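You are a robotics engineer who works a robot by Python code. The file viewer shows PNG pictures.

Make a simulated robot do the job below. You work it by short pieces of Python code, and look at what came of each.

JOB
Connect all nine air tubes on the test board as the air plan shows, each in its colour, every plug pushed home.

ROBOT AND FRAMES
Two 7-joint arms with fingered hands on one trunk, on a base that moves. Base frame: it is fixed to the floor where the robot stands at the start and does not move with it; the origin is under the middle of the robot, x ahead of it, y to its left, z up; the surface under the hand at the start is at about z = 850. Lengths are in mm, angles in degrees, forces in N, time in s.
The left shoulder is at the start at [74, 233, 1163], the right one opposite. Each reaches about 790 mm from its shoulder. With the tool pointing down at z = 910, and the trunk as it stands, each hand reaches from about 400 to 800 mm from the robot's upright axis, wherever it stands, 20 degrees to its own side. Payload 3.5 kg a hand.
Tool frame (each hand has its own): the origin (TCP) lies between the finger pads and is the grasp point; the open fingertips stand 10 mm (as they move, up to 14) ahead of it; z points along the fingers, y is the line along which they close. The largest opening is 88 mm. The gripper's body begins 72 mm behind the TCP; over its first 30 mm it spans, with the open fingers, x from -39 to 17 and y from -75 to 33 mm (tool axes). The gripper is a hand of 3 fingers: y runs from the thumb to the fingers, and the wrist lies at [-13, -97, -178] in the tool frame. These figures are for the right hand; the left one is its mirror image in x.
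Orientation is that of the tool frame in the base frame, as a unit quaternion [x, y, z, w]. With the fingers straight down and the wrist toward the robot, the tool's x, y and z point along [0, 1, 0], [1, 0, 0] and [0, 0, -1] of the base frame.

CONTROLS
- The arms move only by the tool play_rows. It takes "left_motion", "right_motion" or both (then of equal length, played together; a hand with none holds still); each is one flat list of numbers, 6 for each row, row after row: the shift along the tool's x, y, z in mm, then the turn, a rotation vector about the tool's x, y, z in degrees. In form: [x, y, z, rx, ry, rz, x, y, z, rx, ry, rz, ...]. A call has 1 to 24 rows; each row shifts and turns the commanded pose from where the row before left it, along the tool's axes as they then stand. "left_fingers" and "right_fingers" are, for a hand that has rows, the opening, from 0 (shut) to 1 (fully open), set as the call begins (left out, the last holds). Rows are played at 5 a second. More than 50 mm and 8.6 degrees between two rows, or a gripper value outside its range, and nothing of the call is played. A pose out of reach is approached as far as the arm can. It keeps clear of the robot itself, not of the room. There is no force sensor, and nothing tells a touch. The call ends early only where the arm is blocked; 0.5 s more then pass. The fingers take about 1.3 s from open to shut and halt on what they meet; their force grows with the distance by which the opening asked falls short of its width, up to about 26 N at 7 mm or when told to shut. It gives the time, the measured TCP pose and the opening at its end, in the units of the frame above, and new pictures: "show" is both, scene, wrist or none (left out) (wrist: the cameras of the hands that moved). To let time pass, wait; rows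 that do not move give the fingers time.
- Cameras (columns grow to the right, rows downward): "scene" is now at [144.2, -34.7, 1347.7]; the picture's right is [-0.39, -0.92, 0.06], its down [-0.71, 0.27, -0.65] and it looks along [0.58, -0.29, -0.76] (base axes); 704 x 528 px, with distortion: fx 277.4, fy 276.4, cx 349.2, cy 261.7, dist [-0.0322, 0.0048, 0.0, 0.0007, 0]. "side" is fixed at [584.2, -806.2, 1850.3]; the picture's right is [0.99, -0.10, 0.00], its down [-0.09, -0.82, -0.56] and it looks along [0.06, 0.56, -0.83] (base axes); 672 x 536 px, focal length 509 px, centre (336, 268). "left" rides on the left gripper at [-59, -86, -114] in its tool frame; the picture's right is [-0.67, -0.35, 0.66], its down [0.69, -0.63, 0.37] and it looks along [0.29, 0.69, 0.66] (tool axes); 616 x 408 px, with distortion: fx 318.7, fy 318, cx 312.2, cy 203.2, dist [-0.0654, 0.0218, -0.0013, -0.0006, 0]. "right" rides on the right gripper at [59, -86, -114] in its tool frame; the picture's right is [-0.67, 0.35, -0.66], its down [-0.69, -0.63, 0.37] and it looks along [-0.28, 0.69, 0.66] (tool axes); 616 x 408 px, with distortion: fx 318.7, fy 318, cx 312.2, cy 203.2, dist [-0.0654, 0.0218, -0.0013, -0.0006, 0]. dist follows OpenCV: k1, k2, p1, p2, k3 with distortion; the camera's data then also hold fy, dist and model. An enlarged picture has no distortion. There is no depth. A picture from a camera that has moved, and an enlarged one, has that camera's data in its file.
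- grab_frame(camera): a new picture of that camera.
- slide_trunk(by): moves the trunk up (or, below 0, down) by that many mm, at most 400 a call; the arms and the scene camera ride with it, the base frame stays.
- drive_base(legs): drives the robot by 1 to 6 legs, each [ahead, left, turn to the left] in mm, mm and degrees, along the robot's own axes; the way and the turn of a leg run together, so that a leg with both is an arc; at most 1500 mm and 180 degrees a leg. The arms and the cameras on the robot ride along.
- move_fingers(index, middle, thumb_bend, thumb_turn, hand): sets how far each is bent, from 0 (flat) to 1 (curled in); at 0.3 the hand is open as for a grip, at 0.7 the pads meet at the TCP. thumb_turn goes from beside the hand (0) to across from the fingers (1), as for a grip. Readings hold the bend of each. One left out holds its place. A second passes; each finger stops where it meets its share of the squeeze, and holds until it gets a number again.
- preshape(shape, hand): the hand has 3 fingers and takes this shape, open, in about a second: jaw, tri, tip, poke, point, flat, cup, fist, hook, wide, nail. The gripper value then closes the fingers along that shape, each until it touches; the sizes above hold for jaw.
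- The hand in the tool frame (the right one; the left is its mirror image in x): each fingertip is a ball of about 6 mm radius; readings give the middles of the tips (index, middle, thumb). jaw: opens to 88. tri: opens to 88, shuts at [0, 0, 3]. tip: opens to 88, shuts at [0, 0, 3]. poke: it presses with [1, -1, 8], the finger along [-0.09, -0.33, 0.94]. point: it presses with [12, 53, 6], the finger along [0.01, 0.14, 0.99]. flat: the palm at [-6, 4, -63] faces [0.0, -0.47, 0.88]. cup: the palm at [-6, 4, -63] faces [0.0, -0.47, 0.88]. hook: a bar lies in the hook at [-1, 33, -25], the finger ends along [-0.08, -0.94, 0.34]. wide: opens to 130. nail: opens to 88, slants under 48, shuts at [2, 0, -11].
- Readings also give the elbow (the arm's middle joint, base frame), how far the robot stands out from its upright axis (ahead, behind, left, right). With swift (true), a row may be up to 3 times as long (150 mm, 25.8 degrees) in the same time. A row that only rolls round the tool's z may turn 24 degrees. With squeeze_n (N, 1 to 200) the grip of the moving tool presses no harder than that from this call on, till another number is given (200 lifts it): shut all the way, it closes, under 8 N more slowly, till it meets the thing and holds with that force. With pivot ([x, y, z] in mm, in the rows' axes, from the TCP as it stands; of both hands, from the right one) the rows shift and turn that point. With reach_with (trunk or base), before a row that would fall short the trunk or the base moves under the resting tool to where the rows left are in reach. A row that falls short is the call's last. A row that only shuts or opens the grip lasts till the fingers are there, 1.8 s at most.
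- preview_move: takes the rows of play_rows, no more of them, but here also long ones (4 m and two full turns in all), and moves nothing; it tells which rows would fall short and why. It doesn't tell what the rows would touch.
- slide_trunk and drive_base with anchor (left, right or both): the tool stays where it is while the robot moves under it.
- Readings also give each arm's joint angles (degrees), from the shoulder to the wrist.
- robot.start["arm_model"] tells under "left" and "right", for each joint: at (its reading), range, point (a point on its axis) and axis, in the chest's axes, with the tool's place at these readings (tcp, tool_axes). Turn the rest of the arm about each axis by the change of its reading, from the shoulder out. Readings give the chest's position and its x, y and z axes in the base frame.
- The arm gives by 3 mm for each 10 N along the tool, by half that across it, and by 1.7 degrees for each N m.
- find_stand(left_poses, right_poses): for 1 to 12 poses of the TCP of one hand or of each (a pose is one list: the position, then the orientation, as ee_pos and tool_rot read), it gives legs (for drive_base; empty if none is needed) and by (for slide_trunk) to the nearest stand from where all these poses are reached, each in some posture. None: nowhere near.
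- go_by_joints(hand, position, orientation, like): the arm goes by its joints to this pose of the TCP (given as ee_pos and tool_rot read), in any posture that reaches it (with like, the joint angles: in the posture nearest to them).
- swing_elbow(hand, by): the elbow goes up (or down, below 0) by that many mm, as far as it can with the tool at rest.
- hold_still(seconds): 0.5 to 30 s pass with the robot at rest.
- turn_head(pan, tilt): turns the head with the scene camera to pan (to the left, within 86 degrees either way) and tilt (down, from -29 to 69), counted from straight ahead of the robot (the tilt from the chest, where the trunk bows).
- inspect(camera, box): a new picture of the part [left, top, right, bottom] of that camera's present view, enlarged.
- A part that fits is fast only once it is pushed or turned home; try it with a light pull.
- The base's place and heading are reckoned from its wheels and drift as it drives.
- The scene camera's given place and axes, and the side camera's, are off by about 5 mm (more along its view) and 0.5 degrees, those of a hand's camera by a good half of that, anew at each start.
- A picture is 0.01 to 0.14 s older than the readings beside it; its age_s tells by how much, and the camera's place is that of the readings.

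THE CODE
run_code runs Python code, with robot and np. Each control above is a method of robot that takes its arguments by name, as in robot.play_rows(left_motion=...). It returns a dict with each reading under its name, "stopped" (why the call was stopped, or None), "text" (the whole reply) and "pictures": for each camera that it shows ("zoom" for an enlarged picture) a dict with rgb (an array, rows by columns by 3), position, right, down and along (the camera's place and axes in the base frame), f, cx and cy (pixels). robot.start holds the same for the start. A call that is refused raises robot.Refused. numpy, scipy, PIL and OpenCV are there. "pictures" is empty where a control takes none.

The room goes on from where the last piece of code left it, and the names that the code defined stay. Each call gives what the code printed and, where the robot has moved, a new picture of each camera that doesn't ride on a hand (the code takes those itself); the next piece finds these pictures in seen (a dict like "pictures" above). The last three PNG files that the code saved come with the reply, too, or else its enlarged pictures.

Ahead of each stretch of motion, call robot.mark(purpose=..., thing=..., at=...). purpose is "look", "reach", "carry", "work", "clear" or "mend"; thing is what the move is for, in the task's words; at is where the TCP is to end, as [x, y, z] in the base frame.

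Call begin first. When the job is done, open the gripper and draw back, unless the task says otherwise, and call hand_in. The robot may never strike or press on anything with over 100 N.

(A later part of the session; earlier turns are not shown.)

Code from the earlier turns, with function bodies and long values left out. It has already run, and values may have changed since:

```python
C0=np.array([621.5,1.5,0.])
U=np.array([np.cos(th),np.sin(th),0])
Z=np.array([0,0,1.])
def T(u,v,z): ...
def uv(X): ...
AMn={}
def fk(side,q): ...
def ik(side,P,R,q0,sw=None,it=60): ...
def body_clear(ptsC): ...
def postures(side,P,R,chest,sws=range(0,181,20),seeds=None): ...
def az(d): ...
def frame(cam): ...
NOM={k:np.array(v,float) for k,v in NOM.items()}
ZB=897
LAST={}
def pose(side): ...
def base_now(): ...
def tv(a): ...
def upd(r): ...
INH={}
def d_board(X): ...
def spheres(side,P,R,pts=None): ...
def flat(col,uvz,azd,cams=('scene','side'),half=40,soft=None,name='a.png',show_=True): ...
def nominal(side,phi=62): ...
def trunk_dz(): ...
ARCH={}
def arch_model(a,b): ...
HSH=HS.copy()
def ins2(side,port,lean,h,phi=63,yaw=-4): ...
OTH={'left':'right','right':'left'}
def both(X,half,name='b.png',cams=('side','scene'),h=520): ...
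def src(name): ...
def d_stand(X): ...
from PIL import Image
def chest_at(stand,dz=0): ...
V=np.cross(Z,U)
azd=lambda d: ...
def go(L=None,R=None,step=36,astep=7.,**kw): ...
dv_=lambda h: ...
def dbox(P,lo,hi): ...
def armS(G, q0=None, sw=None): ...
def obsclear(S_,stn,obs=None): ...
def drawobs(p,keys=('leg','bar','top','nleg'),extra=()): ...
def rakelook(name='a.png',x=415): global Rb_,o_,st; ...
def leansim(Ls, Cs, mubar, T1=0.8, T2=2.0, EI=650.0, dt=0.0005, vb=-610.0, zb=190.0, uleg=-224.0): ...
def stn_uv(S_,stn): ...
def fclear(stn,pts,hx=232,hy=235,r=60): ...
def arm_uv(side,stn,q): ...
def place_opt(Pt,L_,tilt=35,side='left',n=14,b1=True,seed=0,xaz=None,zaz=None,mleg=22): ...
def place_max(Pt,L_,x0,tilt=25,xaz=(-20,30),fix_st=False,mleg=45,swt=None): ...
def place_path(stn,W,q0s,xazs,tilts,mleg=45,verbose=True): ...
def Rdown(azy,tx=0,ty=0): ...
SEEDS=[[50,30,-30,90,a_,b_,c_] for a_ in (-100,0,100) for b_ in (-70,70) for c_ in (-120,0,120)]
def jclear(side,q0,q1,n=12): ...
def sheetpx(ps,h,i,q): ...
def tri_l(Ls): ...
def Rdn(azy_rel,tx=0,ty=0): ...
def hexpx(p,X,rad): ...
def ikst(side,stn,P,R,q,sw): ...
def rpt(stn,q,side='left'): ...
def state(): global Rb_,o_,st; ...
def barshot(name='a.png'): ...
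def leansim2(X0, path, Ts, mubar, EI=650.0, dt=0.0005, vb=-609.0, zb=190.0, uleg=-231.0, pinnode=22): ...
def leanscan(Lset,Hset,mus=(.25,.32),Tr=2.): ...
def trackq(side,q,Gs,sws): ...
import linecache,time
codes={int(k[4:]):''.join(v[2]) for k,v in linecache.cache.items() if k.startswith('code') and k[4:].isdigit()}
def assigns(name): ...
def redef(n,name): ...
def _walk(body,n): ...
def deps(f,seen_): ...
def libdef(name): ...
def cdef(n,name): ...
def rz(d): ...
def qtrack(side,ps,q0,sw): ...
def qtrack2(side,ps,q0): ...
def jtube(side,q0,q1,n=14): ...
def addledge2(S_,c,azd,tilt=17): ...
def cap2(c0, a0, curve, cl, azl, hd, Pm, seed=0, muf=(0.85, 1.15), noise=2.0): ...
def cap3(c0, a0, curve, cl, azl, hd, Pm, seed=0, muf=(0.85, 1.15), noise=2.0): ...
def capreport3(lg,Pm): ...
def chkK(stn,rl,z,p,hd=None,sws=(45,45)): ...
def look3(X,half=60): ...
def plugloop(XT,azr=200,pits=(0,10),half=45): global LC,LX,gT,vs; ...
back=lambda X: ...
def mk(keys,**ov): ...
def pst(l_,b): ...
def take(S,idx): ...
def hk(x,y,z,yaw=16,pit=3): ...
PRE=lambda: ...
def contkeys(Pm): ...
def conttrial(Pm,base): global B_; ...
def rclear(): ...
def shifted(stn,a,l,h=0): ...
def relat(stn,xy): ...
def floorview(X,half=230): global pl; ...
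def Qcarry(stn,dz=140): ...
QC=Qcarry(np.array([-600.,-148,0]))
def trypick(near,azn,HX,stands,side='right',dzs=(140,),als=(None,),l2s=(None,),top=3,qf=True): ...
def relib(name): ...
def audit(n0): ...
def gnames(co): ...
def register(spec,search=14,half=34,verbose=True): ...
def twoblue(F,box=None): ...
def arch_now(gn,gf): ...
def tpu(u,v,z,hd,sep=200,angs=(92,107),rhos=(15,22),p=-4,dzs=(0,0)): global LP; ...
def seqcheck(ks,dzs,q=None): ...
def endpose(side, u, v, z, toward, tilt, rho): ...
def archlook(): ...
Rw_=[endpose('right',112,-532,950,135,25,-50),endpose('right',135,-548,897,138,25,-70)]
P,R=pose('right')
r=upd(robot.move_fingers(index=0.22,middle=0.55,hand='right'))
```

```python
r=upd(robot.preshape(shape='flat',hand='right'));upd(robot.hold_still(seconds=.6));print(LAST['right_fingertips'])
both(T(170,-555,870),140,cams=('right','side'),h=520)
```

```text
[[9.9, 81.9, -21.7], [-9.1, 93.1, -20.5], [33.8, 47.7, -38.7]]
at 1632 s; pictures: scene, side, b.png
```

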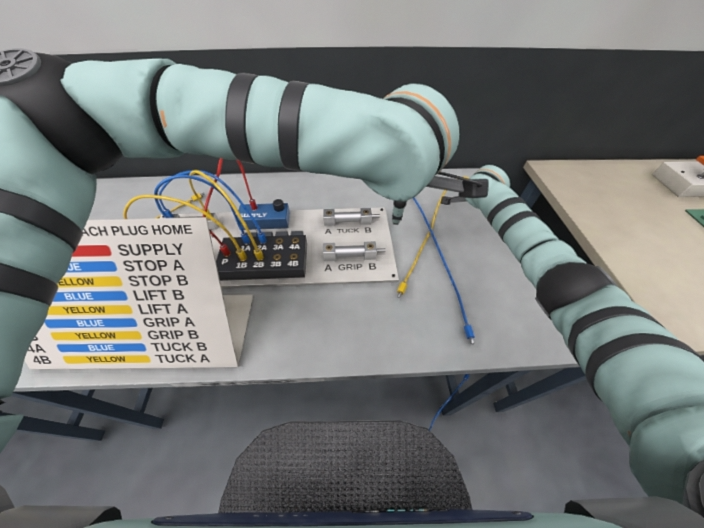

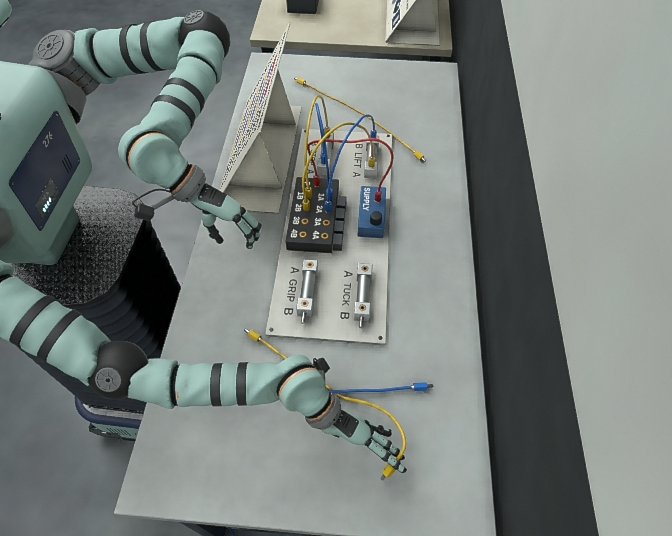

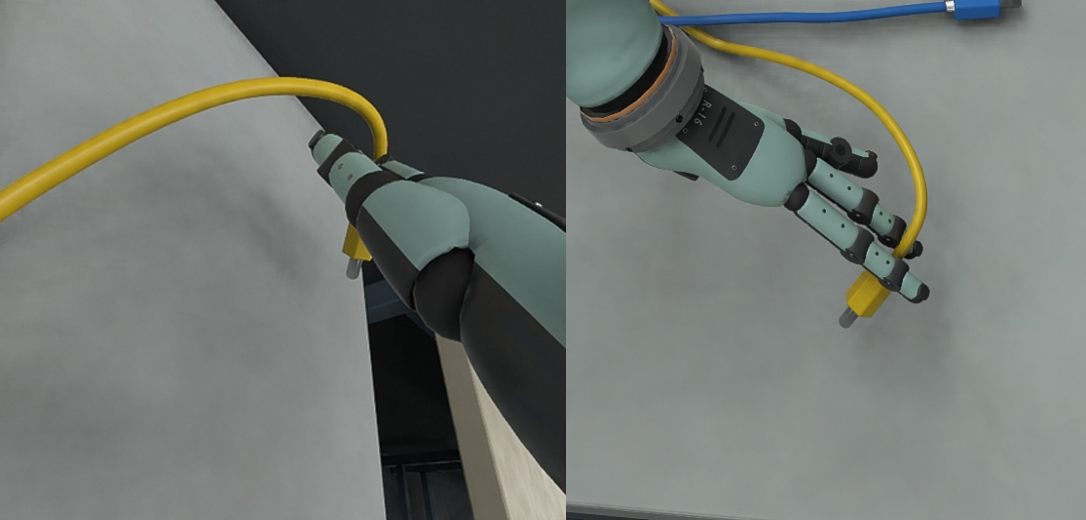

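```python
P,R=pose('right');r=go(None,[(P-Z*10+az(160)*62,R)],step=10)
r=upd(robot.move_fingers(index=0.45,hand='right'));upd(robot.hold_still(seconds=.6));print(LAST['right_fingertips'])
both(T(130,-520,870),160,cams=('right','side'),h=520)
```

```text
right 10 rows t 1634.8 tcp rel [ 644.1 -334.7  873. ] miss [ 1.2  0.9 -0.4] 0.1 deg grip 80.4 q [ 44  32 -24  69  30 -78  65] elbow [ 255. -363. 1032.]
[[6.8, 64.6, -5.8], [-8.6, 87.3, -15.1], [33.1, 47.9, -40.2]]
at 1637 s; pictures: scene, side, b.png
```

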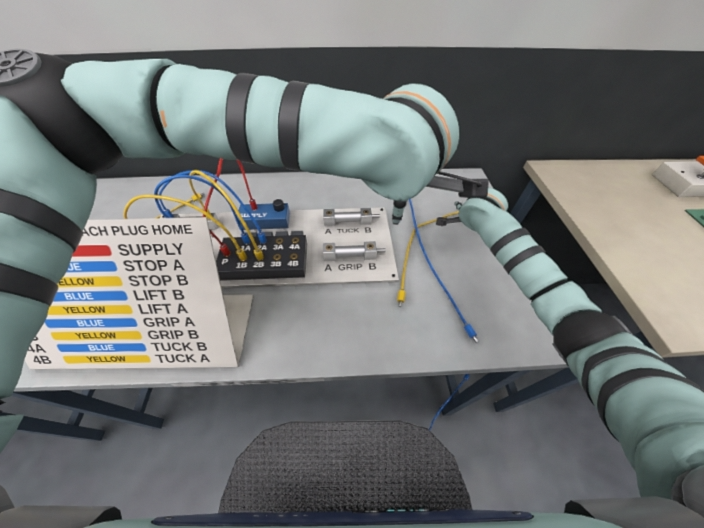

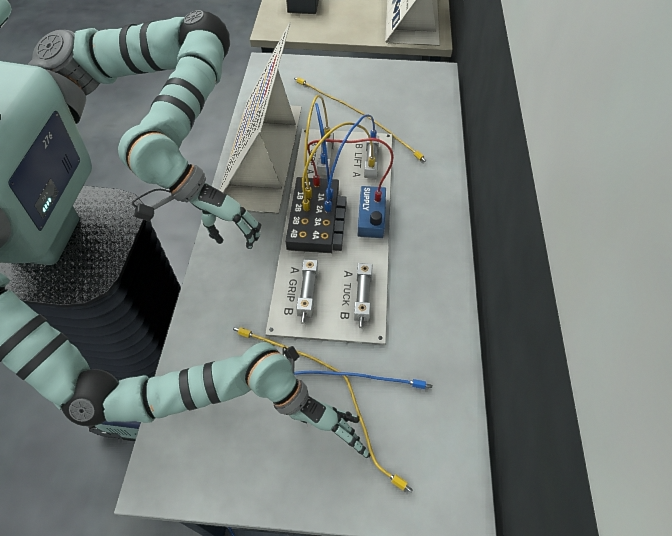

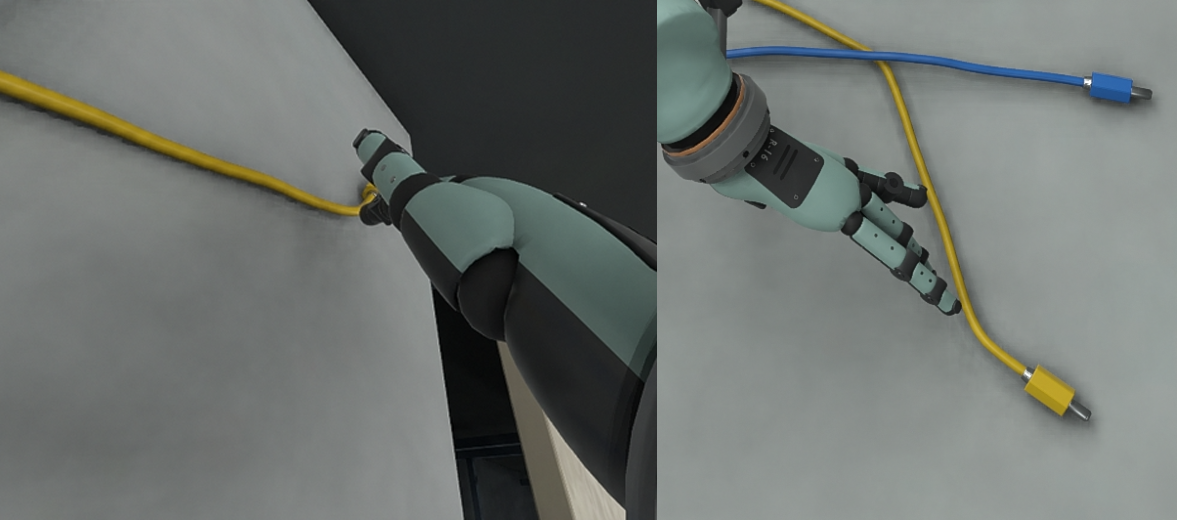

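```python
INH['left']=nominal('left');INH['right']=nominal('right');NEW=[('3A','GRIPA'),('3B','GRIPB'),('4A','TUCKB'),('4B','TUCKA')];OLD=dict(ARCH);AN={}
for k in NEW: AN[k]=arch_model(*k);del ARCH[k]
print({k:int(v[:,2].max()) for k,v in AN.items()})
def handS(side,P,R):
    h=HSH.copy();c,Rh=INH[side];pl=np.array([np.r_[c+Rh[:,2]*d,r] for d,r in((-8,9),(5,9))])
    if side=='left':h[:,0]*=-1
    h=np.vstack([h,pl]);return np.c_[h[:,:3]@R.T+P,h[:,3]]
def apts(x):
    s=np.linspace(0,len(x)-1,110);x=np.array([np.interp(s,np.arange(len(x)),x[:,i]) for i in range(3)]).T;return C0*[1,1,0]+x[:,:1]*U+x[:,1:2]*V+x[:,2:]*Z
def dplug(S,k): Q=np.array([uv(x) for x in S[:,:3]]);return (np.hypot(np.maximum(0,np.hypot(*(Q[:,:2]-NOM[k][:2]).T)-9),np.maximum(0,Q[:,2]-ZB-NOM[k][2]-32))-S[:,3]).min()
LE=np.arange(110,291,10);CL={};Pold=np.vstack([apts(v) for v in OLD.values()])
for k in NEW:
  for port in k:
    for side in OTH:
      for le in LE:
        S=np.vstack([handS(side,*ins2(side,port,le,h,63,-4)) for h in (-13,8)]);Sh=np.vstack([S[:16],S[18:34]]);dt=lambda Pt:(np.linalg.norm(S[:,None,:3]-Pt[None],axis=2).min(1)-S[:,3]-3).min()
        CL[port,side,le]=dict(old=min(dt(Pold),(d_board(Sh[:,:3])-Sh[:,3]).min(),(d_stand(Sh[:,:3])-Sh[:,3]).min()),**{j[0]:min(dt(apts(AN[j])),dplug(S,j[0]),dplug(S,j[1])) for j in NEW if j!=k})
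print('lean      ',' '.join('%4d'%l for l in LE))
for k in NEW:
  for port,side in ((k[0],'left'),(k[1],'right')):
    for j in CL[port,side,LE[0]]: print('%-5s %s %-3s'%(port,side[0],j),' '.join('%4d'%min(99,CL[port,side,l][j]) for l in LE))
```

```text
{('3A', 'GRIPA'): 1109, ('3B', 'GRIPB'): 1087, ('4A', 'TUCKB'): 1092, ('4B', 'TUCKA'): 1101}
lean        110  120  130  140  150  160  170  180  190  200  210  220  230  240  250  260  270  280  290
3A    l old  -11  -10  -24  -40  -25  -15   -4   -8   -1   -2    7   11   15   19   23   25   25   19    9
3A    l 3B    10    9    3   -4   -9  -11  -19  -18   -9   -8   -4    0   -4   -1    5   11   11   10    0
3A    l 4A    22   23   20   17   14   12   10    8    5    0   -2   -4   -9   -6   -7  -11   -9   -4    0
3A    l 4B    35   31   27   23   20   17   10    5   -1   -9  -10  -16  -20  -10   -8   -6    3   11   15
GRIPA r old   26   25   25   25   25   25   25   25   25   25   25   25   25   25   25   26   16    7    7
GRIPA r 3B    32   41   47   53   60   64   62   56   49   34   17    1  -11  -20  -18   -2    7   16   22
GRIPA r 4A    23   28   33   40   43   46   50   55   59   61   64   67   70   70   56   30    3  -23  -43
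GRIPA r 4B     2   11   14   21   27   31   37   42   45   48   53   58   60   63   66   69   70   59   38
3B    l old  -32  -33  -12   -7  -16  -33  -21  -35  -41  -22    3   11   15   19   23   25   25   25   25
3B    l 3A    15   18   22   25   29   33   34   34   34   34   33   31   28   25   23   21   17   13    5
3B    l 4A    41   45   47   48   48   48   47   44   41   39   36   33   29   25   21   20   13    7    3
3B    l 4B    22   23   20   17   14   12   10    8    4    0   -3   -6  -10   -5   -6   -7   -5    0    5
GRIPB r old   26   25   25   25   25   25   25   25   25   25   25   25   25   25   25   26   26   26   26
GRIPB r 3A    18   23   30   39   45   51   56   61   65   67   70   73   76   79   83   84   84   84   81
GRIPB r 4A    92   96   99   99   99   99   99   99   99   99   99   96   92   89   87   85   78   60   40
GRIPB r 4B    85   99   99   99   99   99   99   99   99   99   99   99   99   99   99   99   99   99   99
4A    l old  -29  -30  -27  -38  -26  -10    2   10   11   25   25   25   25   25   25   25   25   19    9
4A    l 3A    -1    2   -4   -9   -3    1    0    0    1    4    7   11   15   15    7    1  -14  -24  -14
4A    l 3B     3   -5  -12  -14  -17  -17   -9   -8   -2    7   13   18   25   26   28   30   15   -8  -29
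4A    l 4B    10    9    3   -4   -8  -13  -21  -13   -9   -6    0    0   -3    0    6   11   11   13   15
TUCKB r old    7    8   12   15   15   20   25   25   25   25   25   25   25   25   25   26   26   26   26
TUCKB r 3A   -42  -23    3   28   50   72   84   89   95   99   99   99   99   99   99   99   99   99   99
TUCKB r 3B    11   -1  -16  -36  -36  -15    5   26   41   49   53   59   64   69   75   80   83   87   92
TUCKB r 4B    25   31   38   43   48   55   58   61   65   70   73   76   79   82   84   84   84   84   81
4B    l old  -24  -41  -23   -2    0   -4  -21  -29   -8   17   25   25   25   25   25   25   25   25   25
4B    l 3A    15   21   25   27   29   32   35   39   43   47   44   42   35   30   26   19   15    8    1
4B    l 3B     5    3   -2   -7   -3    1    0    0    1    4    7   11   15   19   21   22   22   22   12
4B    l 4A    15   18   22   25   29   33   34   34   34   34   33   31   28   25   23   21   17   13   10
TUCKA r old    5    5    8   15   15   12    8    7    7   14   25   25   25   25   25   26   26   26   26
TUCKA r 3A     0   25    5  -16  -37  -28   -6   14   35   48   53   59   64   69   75   80   83   87   92
TUCKA r 3B   -18  -14    1   14   14    0  -19  -42  -31   -5   21   43   65   83   88   94   99   99   99
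TUCKA r 4A   -41  -22   -1   18   37   49   54   56   45   30   15    0  -13  -19  -15    0   10   19   25
at 1637 s; pictures: none, as the robot has not moved
```

```python
SEEDL=[[69,63,-64,88,-48,44,35],[60,25,-90,60,-55,20,140],[50,30,-50,90,-60,70,100]]
def armat(side,Gp,ch,sws=(50,70,90,110,130)):
    pc,Rc=ch;lim_=AMn[side]['lim'];best=None
    for sw in sws:
        for q0 in SEEDL:
            q,e=ik(side,Rc.T@(Gp[0]-pc),Rc.T@Gp[1],np.array(q0,float),sw,60)
            if e>.7 or q[5]<5: continue
            pts=fk(side,q)[2];S=spheres(side,*Gp,pts@Rc.T+pc);m=dict(lim=np.minimum(q-lim_[:,0],lim_[:,1]-q).min(),stand=(d_stand(S[:,:3])-S[:,3]).min(),body=body_clear(pts),elb=q[3],q6=q[5],sw=sw)
            sc=min(m['lim']*2.5+10,m['stand']*1.3,m['body']*.5,m['elb']*2,m['q6']*2+10,(130-m['q6'])*3)-abs(sw-90)*.05
            if best is None or sc>best[0]: best=(sc,q,{k:int(v) for k,v in m.items()},S)
            break
    return best
def pairclear(k,ll,lr,done):
    SL=handS('left',*ins2('left',k[0],ll,-13,63,-4));SR=handS('right',*ins2('right',k[1],lr,-13,63,-4));A_=apts(AN[k]);dt=lambda S,Pt:(np.linalg.norm(S[:,None,:3]-Pt[None],axis=2).min(1)-S[:,3]-3).min()
    return dict(apart=int((np.linalg.norm(SL[:,None,:3]-SR[None,:,:3],axis=2)-SL[:,3:4]-SR[None,:,3]).min()),selfL=int(dt(SL[:16],A_[22:])),selfR=int(dt(SR[:16],A_[:-22])))
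for k in NEW:
    print(k,[(ll,lr,tuple(pairclear(k,ll,lr,()).values())) for ll in (215,225,235) for lr in ((210,230,250) if k[1]!='TUCKA' else (205,212))])
t0=time.time()
for k,ll,lr in ((NEW[0],222,240),(NEW[1],228,235)):
    GLp=ins2('left',k[0],ll,0,63,-4);GRp=ins2('right',k[1],lr,0,63,-4)
    for stn in ((-557,-165,0),(-580,-130,12),(-557,-260,0),(-590,-330,15)):
        for dz in (-60,30):
            ch=chest_at(stn,dz);a=armat('left',GLp,ch);b=armat('right',GRp,ch);print(k[0],stn,dz,a and (int(a[0]),a[2]),b and (int(b[0]),b[2]))
print(time.time()-t0)
```

```text
('3A', 'GRIPA') [(215, 210, (44, 44, 53)), (215, 230, (50, 44, 51)), (215, 250, (56, 44, 50)), (225, 210, (38, 44, 53)), (225, 230, (45, 44, 51)), (225, 250, (52, 44, 50)), (235, 210, (35, 44, 53)), (235, 230, (41, 44, 51)), (235, 250, (47, 44, 50))]
('3B', 'GRIPB') [(215, 210, (150, 33, 54)), (215, 230, (156, 33, 57)), (215, 250, (162, 33, 59)), (225, 210, (144, 33, 54)), (225, 230, (149, 33, 57)), (225, 250, (155, 33, 59)), (235, 210, (138, 33, 54)), (235, 230, (142, 33, 57)), (235, 250, (149, 33, 59))]
('4A', 'TUCKB') [(215, 210, (137, 36, 53)), (215, 230, (145, 36, 55)), (215, 250, (152, 36, 57)), (225, 210, (131, 36, 53)), (225, 230, (138, 36, 55)), (225, 250, (145, 36, 57)), (235, 210, (126, 35, 53)), (235, 230, (133, 35, 55)), (235, 250, (139, 35, 57))]
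('4B', 'TUCKA') [(215, 205, (92, 39, 56)), (215, 212, (96, 39, 56)), (225, 205, (88, 39, 56)), (225, 212, (92, 39, 56)), (235, 205, (84, 39, 56)), (235, 212, (88, 39, 56))]
3A (-557, -165, 0) -60 None (124, {'lim': 63, 'stand': 221, 'body': 252, 'elb': 80, 'q6': 57, 'sw': 90})
3A (-557, -165, 0) 30 None (115, {'lim': 56, 'stand': 221, 'body': 231, 'elb': 60, 'q6': 65, 'sw': 90})
3A (-580, -130, 12) -60 None (141, {'lim': 54, 'stand': 221, 'body': 285, 'elb': 89, 'q6': 68, 'sw': 70})
3A (-580, -130, 12) 30 None (136, {'lim': 70, 'stand': 221, 'body': 273, 'elb': 72, 'q6': 64, 'sw': 90})
3A (-557, -260, 0) -60 None (111, {'lim': 55, 'stand': 221, 'body': 222, 'elb': 72, 'q6': 51, 'sw': 90})
3A (-557, -260, 0) 30 None (97, {'lim': 42, 'stand': 221, 'body': 198, 'elb': 48, 'q6': 61, 'sw': 90})
3A (-590, -330, 15) -60 None (117, {'lim': 60, 'stand': 210, 'body': 241, 'elb': 74, 'q6': 54, 'sw': 70})
3A (-590, -330, 15) 30 None (104, {'lim': 50, 'stand': 221, 'body': 222, 'elb': 52, 'q6': 52, 'sw': 90})
3B (-557, -165, 0) -60 None (135, {'lim': 56, 'stand': 184, 'body': 273, 'elb': 87, 'q6': 70, 'sw': 70})
3B (-557, -165, 0) 30 None (130, {'lim': 66, 'stand': 269, 'body': 261, 'elb': 68, 'q6': 67, 'sw': 90})
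3B (-580, -130, 12) -60 None (139, {'lim': 52, 'stand': 204, 'body': 304, 'elb': 91, 'q6': 74, 'sw': 70})
3B (-580, -130, 12) 30 None (147, {'lim': 68, 'stand': 280, 'body': 294, 'elb': 75, 'q6': 69, 'sw': 90})
3B (-557, -260, 0) -60 None (125, {'lim': 58, 'stand': 146, 'body': 252, 'elb': 85, 'q6': 60, 'sw': 70})
3B (-557, -260, 0) 30 None (119, {'lim': 60, 'stand': 238, 'body': 239, 'elb': 67, 'q6': 56, 'sw': 90})
3B (-590, -330, 15) -60 None (122, {'lim': 53, 'stand': 131, 'body': 249, 'elb': 90, 'q6': 68, 'sw': 50})
3B (-590, -330, 15) 30 None (117, {'lim': 64, 'stand': 184, 'body': 247, 'elb': 72, 'q6': 54, 'sw': 70})
27.568471431732178
at 1637 s; pictures: none, as the robot has not moved
```

```python
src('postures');print(SEEDS)
for ll in (205,222):
  GLp=ins2('left','3A',ll,0,63,-4);print(ll,uv(GLp[0]).round(),uv(GLp[0]+GLp[1]@[13,-97,-178]).round())
  for stn,dz in (((-557,-165,0),-20),((-557,-165,0),90),((-600,-330,15),0)):
    ps=postures('left',*GLp,chest_at(stn,dz),range(30,151,30),SEEDS);print(stn,dz)
    for p in ps: print('   ',p['sw'],p['q'].round().astype(int).tolist(),{k:int(v) for k,v in p.items() if k not in ('q','sw') and np.ndim(v)==0})
print([n for n in sorted(codes) if "'3A'" in codes[n] and 'ins' in codes[n] and n<345])
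```

```text
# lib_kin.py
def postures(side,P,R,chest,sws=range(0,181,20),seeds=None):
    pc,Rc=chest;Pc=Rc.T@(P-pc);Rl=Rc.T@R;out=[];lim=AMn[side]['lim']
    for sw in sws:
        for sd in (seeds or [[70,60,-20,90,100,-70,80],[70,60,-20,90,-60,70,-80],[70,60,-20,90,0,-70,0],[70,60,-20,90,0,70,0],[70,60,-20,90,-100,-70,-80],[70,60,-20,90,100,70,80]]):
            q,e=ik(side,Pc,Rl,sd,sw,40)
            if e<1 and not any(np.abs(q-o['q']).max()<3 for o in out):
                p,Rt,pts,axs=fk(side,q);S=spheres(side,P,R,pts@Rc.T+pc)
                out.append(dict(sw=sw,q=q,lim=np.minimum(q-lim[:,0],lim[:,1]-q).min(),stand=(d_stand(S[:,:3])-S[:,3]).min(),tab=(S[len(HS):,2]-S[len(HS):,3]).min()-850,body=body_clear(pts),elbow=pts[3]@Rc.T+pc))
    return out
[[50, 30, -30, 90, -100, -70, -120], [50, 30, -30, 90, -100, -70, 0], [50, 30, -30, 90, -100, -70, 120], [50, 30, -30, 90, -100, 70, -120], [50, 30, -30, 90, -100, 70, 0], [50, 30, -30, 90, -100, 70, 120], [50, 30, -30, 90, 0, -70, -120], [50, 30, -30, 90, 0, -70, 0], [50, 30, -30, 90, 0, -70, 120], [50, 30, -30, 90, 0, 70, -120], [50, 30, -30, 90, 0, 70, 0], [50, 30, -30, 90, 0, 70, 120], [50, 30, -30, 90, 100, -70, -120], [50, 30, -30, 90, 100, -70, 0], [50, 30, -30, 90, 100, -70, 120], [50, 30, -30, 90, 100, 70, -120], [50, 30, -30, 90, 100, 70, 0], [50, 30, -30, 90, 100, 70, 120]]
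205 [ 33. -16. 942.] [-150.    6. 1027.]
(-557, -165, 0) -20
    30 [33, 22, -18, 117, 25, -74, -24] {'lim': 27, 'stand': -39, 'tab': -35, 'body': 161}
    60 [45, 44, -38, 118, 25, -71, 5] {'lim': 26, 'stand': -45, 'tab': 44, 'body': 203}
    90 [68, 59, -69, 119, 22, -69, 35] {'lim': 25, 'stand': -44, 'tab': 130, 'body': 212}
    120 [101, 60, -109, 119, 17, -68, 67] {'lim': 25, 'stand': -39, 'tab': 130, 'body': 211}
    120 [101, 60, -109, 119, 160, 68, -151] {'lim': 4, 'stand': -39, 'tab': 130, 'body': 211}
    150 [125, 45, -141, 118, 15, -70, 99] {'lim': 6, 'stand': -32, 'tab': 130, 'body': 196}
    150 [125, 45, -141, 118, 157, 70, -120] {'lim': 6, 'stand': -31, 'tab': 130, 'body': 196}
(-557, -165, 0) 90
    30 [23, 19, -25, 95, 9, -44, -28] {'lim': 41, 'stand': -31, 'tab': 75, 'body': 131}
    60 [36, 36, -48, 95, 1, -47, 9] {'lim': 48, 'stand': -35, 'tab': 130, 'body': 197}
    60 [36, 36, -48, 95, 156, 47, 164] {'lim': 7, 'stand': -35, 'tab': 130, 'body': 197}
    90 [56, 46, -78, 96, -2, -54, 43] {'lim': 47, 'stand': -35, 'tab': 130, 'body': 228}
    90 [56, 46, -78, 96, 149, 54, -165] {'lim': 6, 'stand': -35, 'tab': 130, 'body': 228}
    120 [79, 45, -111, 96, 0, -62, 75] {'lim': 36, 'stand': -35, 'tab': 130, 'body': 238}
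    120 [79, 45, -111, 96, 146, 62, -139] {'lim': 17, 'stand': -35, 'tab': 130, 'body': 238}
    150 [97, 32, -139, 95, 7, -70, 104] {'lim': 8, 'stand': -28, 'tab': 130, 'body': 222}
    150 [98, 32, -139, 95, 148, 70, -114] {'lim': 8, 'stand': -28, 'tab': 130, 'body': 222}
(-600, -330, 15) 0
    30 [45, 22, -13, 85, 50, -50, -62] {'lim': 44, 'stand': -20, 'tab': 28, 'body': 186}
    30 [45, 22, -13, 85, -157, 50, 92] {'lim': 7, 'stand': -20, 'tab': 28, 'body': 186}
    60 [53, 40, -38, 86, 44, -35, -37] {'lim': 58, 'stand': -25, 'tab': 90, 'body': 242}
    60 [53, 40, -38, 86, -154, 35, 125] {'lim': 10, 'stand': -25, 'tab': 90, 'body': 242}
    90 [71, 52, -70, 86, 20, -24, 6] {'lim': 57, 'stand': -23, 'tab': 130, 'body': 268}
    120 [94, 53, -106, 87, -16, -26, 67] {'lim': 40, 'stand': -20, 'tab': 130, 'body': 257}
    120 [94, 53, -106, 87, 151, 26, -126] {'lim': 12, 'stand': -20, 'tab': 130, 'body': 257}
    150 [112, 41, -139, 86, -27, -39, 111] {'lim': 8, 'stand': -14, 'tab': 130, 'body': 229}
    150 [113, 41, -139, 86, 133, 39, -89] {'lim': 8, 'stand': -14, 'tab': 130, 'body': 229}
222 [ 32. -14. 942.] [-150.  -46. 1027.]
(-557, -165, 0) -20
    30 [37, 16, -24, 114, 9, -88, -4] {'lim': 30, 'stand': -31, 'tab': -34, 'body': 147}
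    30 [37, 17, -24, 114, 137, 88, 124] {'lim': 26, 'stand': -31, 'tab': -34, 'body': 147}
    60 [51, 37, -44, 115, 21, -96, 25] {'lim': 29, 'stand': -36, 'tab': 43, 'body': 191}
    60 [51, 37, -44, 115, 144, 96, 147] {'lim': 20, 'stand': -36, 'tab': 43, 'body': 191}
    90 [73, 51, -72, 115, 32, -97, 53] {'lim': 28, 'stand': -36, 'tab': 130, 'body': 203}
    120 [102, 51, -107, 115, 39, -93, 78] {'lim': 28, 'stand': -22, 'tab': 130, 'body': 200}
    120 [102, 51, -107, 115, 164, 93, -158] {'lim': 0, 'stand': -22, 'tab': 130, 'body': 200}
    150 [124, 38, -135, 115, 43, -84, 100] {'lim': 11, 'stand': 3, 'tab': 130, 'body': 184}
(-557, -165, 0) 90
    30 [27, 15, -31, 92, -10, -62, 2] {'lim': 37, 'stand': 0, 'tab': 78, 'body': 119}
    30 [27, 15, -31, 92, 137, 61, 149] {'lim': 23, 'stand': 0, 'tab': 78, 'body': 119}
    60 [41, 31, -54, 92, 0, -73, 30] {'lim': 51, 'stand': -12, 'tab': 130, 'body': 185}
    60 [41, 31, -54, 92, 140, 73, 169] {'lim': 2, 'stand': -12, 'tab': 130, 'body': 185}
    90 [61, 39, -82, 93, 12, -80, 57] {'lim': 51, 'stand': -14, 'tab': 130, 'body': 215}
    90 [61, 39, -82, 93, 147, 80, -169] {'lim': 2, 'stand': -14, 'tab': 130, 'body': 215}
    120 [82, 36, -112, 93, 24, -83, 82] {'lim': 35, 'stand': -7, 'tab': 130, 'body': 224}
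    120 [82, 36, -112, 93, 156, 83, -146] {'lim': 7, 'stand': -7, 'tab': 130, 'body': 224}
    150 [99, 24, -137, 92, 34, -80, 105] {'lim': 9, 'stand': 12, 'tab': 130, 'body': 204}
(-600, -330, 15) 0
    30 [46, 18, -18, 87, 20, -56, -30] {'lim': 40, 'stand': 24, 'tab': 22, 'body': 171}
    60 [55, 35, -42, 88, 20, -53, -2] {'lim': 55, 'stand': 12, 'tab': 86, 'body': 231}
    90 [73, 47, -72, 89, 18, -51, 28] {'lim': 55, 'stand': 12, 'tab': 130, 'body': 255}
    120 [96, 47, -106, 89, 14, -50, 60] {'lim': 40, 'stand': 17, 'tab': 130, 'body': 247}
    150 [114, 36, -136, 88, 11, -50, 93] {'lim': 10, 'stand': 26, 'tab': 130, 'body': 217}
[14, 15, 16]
at 1637 s; pictures: none, as the robot has not moved
```

```python
def armat(side,Gp,ch,sws=(50,70,90,110,130),seeds=None,neg=False):
    pc,Rc=ch;lim_=AMn[side]['lim'];best=None
    for sw in sws:
        for q0 in seeds or ([[60,35,-60,90,15,-75,45]] if neg else SEEDL):
            q,e=ik(side,Rc.T@(Gp[0]-pc),Rc.T@Gp[1],np.array(q0,float),sw,60)
            if e>.7 or (q[5]>-5 if neg else q[5]<5): continue
            pts=fk(side,q)[2];S=spheres(side,*Gp,pts@Rc.T+pc);m=dict(lim=np.minimum(q-lim_[:,0],lim_[:,1]-q).min(),stand=(d_stand(S[:,:3])-S[:,3]).min(),body=body_clear(pts),elb=q[3],q6=abs(q[5]),sw=sw)
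            sc=min(m['lim']*2.5+10,m['stand']*1.3,m['body']*.5,m['elb']*2,m['q6']*2+10,(140-m['q6'])*3)-abs(sw-90)*.05
            if best is None or sc>best[0]: best=(sc,q,{k:int(v) for k,v in m.items()},S)
            break
    return best
for k in NEW[:2]:
  for ll in (238,250):
    GLp=ins2('left',k[0],ll,0,63,-4);print(k[0],ll,pairclear(k,ll,250,()),pairclear(k,ll,230,()))
    for stn in ((-557,-165,0),(-620,-165,0),(-600,-130,14),(-600,-300,10)):
        s=''
        for dz in (0,80):
            a=armat('left',GLp,chest_at(stn,dz),sws=(40,70,100,130),neg=True);s+=' dz%d %s'%(dz,a and (int(a[0]),a[1].round().astype(int).tolist(),a[2]['stand'],a[2]['sw']))
        print('  ',stn,s)
```

```text
3A 238 {'apart': 45, 'selfL': 44, 'selfR': 50} {'apart': 38, 'selfL': 44, 'selfR': 51}
   (-557, -165, 0)  dz0 (0, [106, 37, -115, 104, 60, -105, 95], 1, 130) dz80 (22, [91, 26, -119, 87, 50, -96, 95], 18, 130)
   (-620, -165, 0)  dz0 (22, [104, 34, -114, 89, 54, -91, 83], 18, 130) dz80 (47, [89, 22, -118, 69, 45, -80, 82], 37, 130)
   (-600, -130, 14)  dz0 (30, [106, 11, -109, 71, 55, -84, 73], 24, 130) dz80 (58, [90, -3, -118, 46, 47, -69, 71], 46, 130)
   (-600, -300, 10)  dz0 (54, [104, 41, -116, 91, 39, -75, 76], 43, 130) dz80 (70, [43, 16, -33, 71, -9, -59, 12], 56, 40)
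3A 250 {'apart': 31, 'selfL': 43, 'selfR': 50} {'apart': 20, 'selfL': 43, 'selfR': 51}
   (-557, -165, 0)  dz0 (5, [106, 31, -114, 96, 75, -114, 101], 6, 130) dz80 (38, [92, 20, -118, 78, 65, -103, 98], 31, 130)
   (-620, -165, 0)  dz0 (38, [104, 28, -113, 79, 67, -100, 86], 31, 130) dz80 (71, [88, 15, -117, 57, 59, -87, 82], 56, 130)
   (-600, -130, 14)  dz0 (53, [105, 3, -109, 58, 66, -92, 75], 42, 130) dz80 (20, [80, -18, -97, 12, 37, -68, 55], 82, 100)
   (-600, -300, 10)  dz0 (71, [103, 35, -114, 84, 53, -87, 80], 56, 130) dz80 (82, [88, 22, -117, 63, 45, -76, 79], 76, 130)
3B 238 {'apart': 147, 'selfL': 33, 'selfR': 59} {'apart': 141, 'selfL': 33, 'selfR': 57}
   (-557, -165, 0)  dz0 (27, [107, 38, -116, 115, 67, -118, 107], 22, 130) dz80 (48, [93, 28, -121, 99, 56, -108, 106], 38, 130)
   (-620, -165, 0)  dz0 (51, [106, 37, -115, 102, 59, -102, 93], 41, 130) dz80 (69, [91, 26, -119, 84, 49, -93, 93], 55, 130)
   (-600, -130, 14)  dz0 (57, [108, 15, -109, 86, 59, -97, 84], 45, 130) dz80 (75, [94, 4, -117, 68, 50, -85, 84], 60, 130)
   (-600, -300, 10)  dz0 (76, [105, 46, -118, 105, 40, -86, 84], 60, 130) dz80 (77, [69, 40, -90, 88, 20, -81, 64], 59, 100)
3B 250 {'apart': 134, 'selfL': 33, 'selfR': 59} {'apart': 129, 'selfL': 33, 'selfR': 57}
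   (-557, -165, 0)  dz0 (28, [108, 32, -114, 108, 83, -127, 115], 23, 130) dz80 (59, [93, 22, -120, 91, 71, -115, 111], 47, 130)
   (-620, -165, 0)  dz0 (61, [106, 31, -113, 93, 73, -112, 98], 48, 130) dz80 (80, [91, 20, -118, 75, 63, -100, 95], 67, 130)
   (-600, -130, 14)  dz0 (68, [108, 8, -108, 76, 71, -106, 88], 54, 130) dz80 (67, [80, 0, -94, 55, 42, -99, 73], 64, 100)
   (-600, -300, 10)  dz0 (85, [105, 40, -116, 99, 56, -98, 89], 71, 130) dz80 (93, [72, 33, -90, 81, 31, -94, 71], 72, 100)
at 1637 s; pictures: none, as the robot has not moved
```

```python
import linecache
import time
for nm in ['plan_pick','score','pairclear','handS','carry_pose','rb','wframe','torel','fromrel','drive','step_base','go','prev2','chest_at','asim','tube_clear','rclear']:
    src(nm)
Image.fromarray(np.asarray(frame('side')['rgb'])).resize((1344,1072)).save('a.png')
Image.fromarray(np.asarray(frame('scene')['rgb'])).resize((1056,792)).save('b.png')
```

```text
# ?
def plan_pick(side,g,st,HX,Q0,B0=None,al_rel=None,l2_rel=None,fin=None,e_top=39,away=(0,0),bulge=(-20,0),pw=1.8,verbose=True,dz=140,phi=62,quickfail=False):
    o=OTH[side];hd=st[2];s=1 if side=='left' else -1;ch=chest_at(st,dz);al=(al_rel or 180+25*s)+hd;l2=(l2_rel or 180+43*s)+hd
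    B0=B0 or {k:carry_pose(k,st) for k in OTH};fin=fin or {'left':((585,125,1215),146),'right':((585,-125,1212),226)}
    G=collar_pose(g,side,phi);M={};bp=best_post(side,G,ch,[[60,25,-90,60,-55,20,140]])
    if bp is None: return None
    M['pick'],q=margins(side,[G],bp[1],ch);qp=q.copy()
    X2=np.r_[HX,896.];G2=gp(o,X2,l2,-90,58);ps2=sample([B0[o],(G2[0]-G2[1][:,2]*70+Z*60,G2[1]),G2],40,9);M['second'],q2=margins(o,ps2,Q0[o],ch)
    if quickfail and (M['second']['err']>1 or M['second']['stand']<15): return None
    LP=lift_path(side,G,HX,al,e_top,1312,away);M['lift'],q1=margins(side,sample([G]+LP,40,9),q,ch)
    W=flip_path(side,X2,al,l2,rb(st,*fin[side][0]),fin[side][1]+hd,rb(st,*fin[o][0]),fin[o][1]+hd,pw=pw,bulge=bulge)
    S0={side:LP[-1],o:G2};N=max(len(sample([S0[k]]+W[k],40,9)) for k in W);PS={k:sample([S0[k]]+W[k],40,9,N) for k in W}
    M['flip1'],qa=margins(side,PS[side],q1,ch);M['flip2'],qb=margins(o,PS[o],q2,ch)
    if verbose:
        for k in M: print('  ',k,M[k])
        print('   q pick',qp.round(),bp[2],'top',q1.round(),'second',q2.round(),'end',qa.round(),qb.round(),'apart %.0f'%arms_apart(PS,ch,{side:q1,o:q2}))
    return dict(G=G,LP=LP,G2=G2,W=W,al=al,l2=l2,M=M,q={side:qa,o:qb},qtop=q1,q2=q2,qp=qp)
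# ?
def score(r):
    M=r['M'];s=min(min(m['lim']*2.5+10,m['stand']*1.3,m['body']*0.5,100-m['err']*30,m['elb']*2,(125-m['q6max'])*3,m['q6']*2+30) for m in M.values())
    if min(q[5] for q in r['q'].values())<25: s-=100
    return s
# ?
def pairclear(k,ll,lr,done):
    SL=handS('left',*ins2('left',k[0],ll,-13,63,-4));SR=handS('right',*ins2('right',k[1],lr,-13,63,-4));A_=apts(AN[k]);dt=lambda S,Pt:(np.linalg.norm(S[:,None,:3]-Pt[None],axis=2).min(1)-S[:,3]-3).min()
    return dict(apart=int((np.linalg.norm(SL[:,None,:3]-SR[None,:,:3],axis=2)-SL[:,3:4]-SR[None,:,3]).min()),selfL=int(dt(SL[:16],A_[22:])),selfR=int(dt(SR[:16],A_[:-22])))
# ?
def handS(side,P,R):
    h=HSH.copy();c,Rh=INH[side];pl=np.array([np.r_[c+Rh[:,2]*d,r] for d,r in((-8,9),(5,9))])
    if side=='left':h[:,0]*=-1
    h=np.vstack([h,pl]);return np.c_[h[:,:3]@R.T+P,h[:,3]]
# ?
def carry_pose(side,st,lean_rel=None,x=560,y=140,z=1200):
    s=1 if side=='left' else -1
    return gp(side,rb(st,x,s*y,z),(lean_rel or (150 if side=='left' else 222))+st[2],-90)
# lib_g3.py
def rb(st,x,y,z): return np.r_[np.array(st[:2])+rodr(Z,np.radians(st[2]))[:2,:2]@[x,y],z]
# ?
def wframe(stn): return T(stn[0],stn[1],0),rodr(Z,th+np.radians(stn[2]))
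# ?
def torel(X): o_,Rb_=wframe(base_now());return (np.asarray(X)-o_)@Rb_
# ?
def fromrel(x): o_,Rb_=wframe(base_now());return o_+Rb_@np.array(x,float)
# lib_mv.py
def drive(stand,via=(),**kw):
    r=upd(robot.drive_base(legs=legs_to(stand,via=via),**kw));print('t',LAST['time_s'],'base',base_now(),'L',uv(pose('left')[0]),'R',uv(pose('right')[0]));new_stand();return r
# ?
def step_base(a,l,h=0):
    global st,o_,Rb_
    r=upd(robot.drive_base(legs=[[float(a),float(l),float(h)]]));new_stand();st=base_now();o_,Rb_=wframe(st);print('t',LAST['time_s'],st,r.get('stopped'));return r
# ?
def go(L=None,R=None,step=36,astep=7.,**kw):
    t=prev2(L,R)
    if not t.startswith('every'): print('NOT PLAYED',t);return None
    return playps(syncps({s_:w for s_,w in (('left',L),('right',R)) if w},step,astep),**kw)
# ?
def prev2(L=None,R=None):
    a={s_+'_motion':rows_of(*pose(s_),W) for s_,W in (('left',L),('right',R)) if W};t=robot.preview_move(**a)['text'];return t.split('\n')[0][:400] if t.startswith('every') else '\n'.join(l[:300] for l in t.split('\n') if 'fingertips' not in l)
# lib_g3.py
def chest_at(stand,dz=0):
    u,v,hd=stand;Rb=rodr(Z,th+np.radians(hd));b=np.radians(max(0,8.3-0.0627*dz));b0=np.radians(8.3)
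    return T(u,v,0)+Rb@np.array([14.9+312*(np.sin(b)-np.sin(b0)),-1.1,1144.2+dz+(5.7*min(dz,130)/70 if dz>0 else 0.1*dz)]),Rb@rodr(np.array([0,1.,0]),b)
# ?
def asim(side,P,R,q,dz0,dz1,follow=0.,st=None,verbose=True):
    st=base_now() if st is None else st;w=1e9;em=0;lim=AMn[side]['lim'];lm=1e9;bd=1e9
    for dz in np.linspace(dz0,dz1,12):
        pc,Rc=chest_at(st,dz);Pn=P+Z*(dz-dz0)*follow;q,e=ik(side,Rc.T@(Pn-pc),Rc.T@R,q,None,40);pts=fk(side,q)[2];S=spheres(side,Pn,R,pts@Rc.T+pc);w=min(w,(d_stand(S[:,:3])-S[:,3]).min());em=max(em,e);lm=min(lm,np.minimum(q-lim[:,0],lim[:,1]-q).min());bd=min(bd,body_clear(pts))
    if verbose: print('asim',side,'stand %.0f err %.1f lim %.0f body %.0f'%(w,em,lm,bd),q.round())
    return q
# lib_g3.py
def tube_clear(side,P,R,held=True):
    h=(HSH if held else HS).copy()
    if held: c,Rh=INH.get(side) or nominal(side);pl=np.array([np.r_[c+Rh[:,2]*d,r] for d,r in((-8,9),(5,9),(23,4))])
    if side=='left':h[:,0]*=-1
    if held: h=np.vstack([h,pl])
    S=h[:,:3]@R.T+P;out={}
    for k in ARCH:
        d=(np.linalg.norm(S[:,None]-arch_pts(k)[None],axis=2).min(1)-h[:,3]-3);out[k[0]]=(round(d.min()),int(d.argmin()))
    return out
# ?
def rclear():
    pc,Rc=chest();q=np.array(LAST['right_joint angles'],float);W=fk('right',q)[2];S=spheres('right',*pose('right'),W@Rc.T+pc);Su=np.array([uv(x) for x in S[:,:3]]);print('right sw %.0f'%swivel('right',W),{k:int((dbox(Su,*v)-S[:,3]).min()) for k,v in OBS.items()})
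at 1637 s; pictures: a.png, b.png
```

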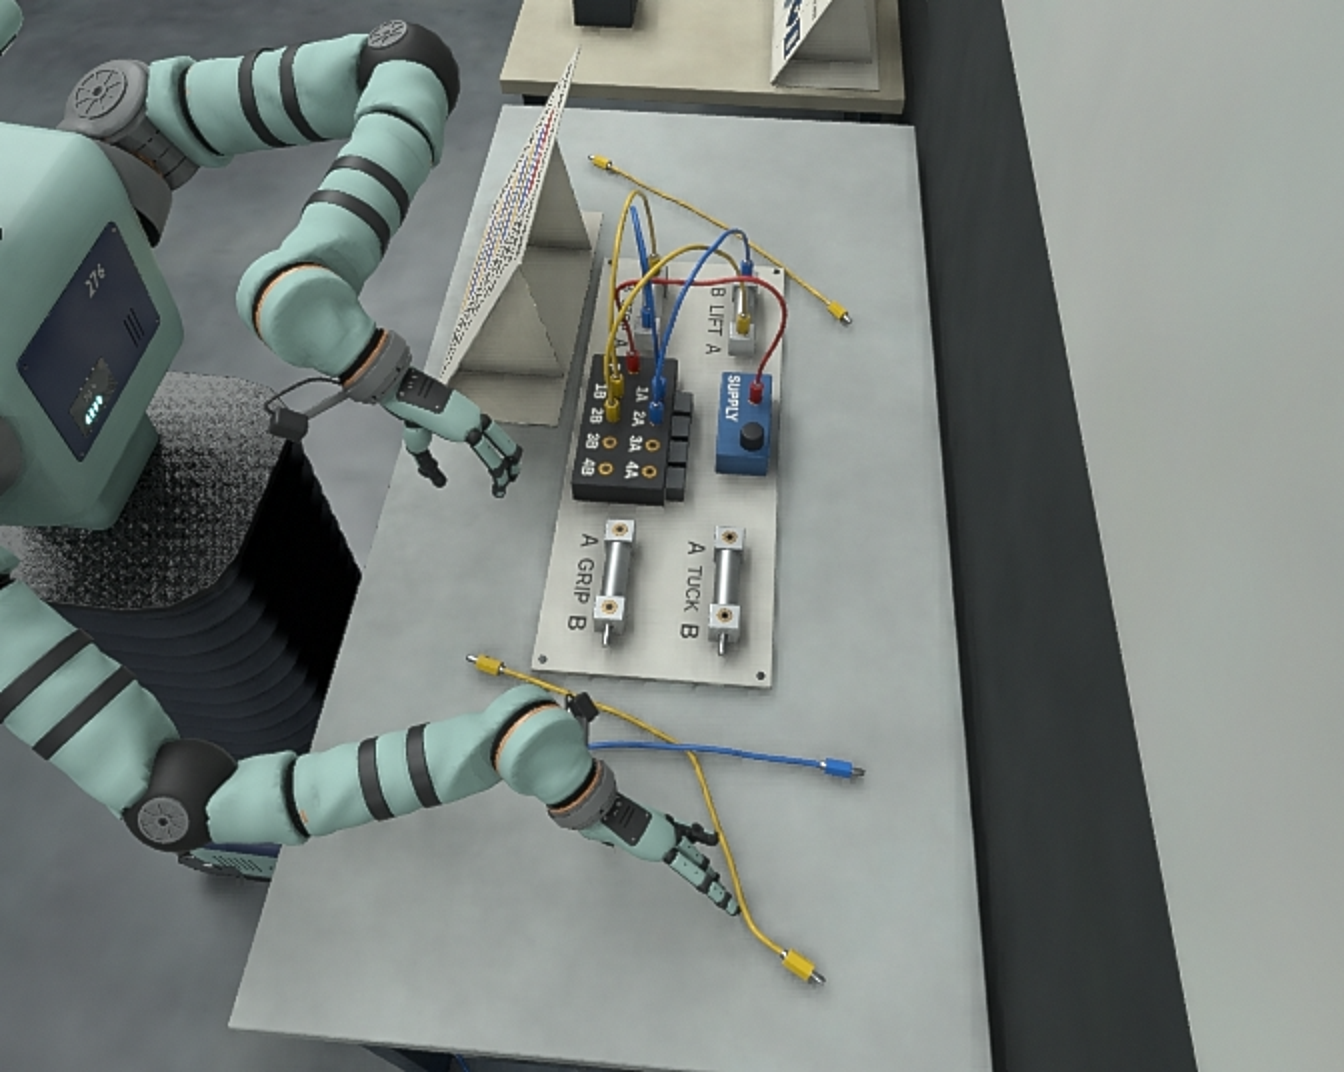

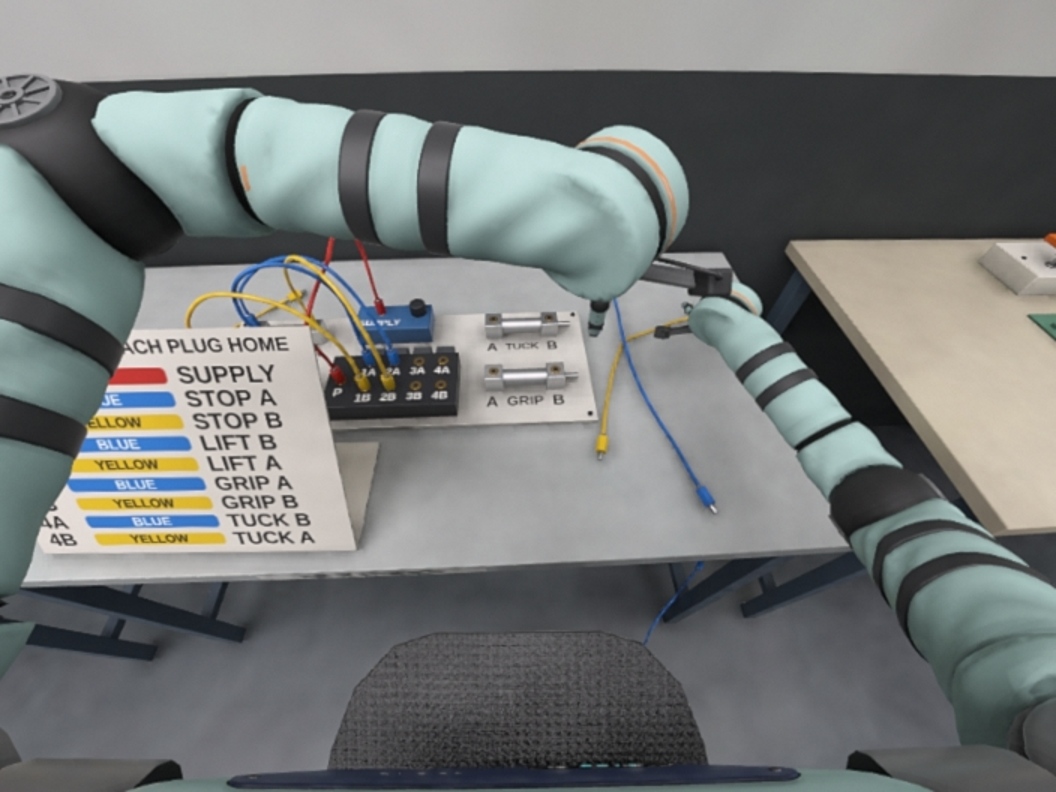

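```python
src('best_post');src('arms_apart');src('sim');print(QC,SEEDL)
g=flat('b',(-225,-440),190)
gB=g
print(uv(g['X']),azd(g['a']))
st=base_now();print(st,trunk_dz(),LAST['left_joint angles'],LAST['right_joint angles'])
```

```text
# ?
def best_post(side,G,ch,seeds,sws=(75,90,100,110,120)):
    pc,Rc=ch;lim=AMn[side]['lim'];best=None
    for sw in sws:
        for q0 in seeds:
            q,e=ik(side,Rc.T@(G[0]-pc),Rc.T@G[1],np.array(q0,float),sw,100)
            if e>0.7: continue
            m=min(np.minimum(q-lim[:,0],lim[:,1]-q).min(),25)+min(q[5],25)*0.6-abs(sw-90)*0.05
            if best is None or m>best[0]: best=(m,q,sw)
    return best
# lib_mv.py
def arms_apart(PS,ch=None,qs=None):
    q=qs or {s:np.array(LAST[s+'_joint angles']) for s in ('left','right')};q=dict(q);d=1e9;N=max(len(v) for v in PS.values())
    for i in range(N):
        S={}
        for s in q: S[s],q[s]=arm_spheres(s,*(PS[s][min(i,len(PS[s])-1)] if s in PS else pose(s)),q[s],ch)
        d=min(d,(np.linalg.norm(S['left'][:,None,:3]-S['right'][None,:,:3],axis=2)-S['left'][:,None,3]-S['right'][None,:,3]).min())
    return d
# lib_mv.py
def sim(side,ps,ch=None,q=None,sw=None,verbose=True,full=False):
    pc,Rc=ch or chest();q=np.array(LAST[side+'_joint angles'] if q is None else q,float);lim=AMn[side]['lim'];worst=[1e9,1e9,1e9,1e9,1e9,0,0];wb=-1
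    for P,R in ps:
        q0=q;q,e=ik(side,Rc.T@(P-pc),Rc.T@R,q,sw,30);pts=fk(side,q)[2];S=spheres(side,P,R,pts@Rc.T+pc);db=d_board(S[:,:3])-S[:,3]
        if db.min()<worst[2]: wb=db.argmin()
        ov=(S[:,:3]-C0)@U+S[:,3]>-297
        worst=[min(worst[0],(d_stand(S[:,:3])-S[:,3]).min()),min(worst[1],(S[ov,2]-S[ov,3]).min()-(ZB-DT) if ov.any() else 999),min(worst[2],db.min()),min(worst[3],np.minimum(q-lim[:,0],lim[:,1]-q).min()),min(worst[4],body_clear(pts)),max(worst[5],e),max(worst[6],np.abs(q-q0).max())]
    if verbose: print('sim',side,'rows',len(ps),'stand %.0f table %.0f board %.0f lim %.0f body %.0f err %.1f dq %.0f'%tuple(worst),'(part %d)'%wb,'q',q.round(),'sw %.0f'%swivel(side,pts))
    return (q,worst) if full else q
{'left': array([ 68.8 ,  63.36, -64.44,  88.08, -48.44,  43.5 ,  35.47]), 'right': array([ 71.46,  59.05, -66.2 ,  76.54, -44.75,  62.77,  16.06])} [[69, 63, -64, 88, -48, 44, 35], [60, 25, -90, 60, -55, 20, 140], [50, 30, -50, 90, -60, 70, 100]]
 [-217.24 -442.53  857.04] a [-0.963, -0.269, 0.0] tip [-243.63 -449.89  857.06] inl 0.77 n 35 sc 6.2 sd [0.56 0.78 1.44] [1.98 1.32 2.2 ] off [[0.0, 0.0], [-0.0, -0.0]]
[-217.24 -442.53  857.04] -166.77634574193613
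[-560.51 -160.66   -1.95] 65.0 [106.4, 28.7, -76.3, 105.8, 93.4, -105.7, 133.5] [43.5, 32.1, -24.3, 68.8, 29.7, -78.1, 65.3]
at 1637 s; pictures: a.png
```

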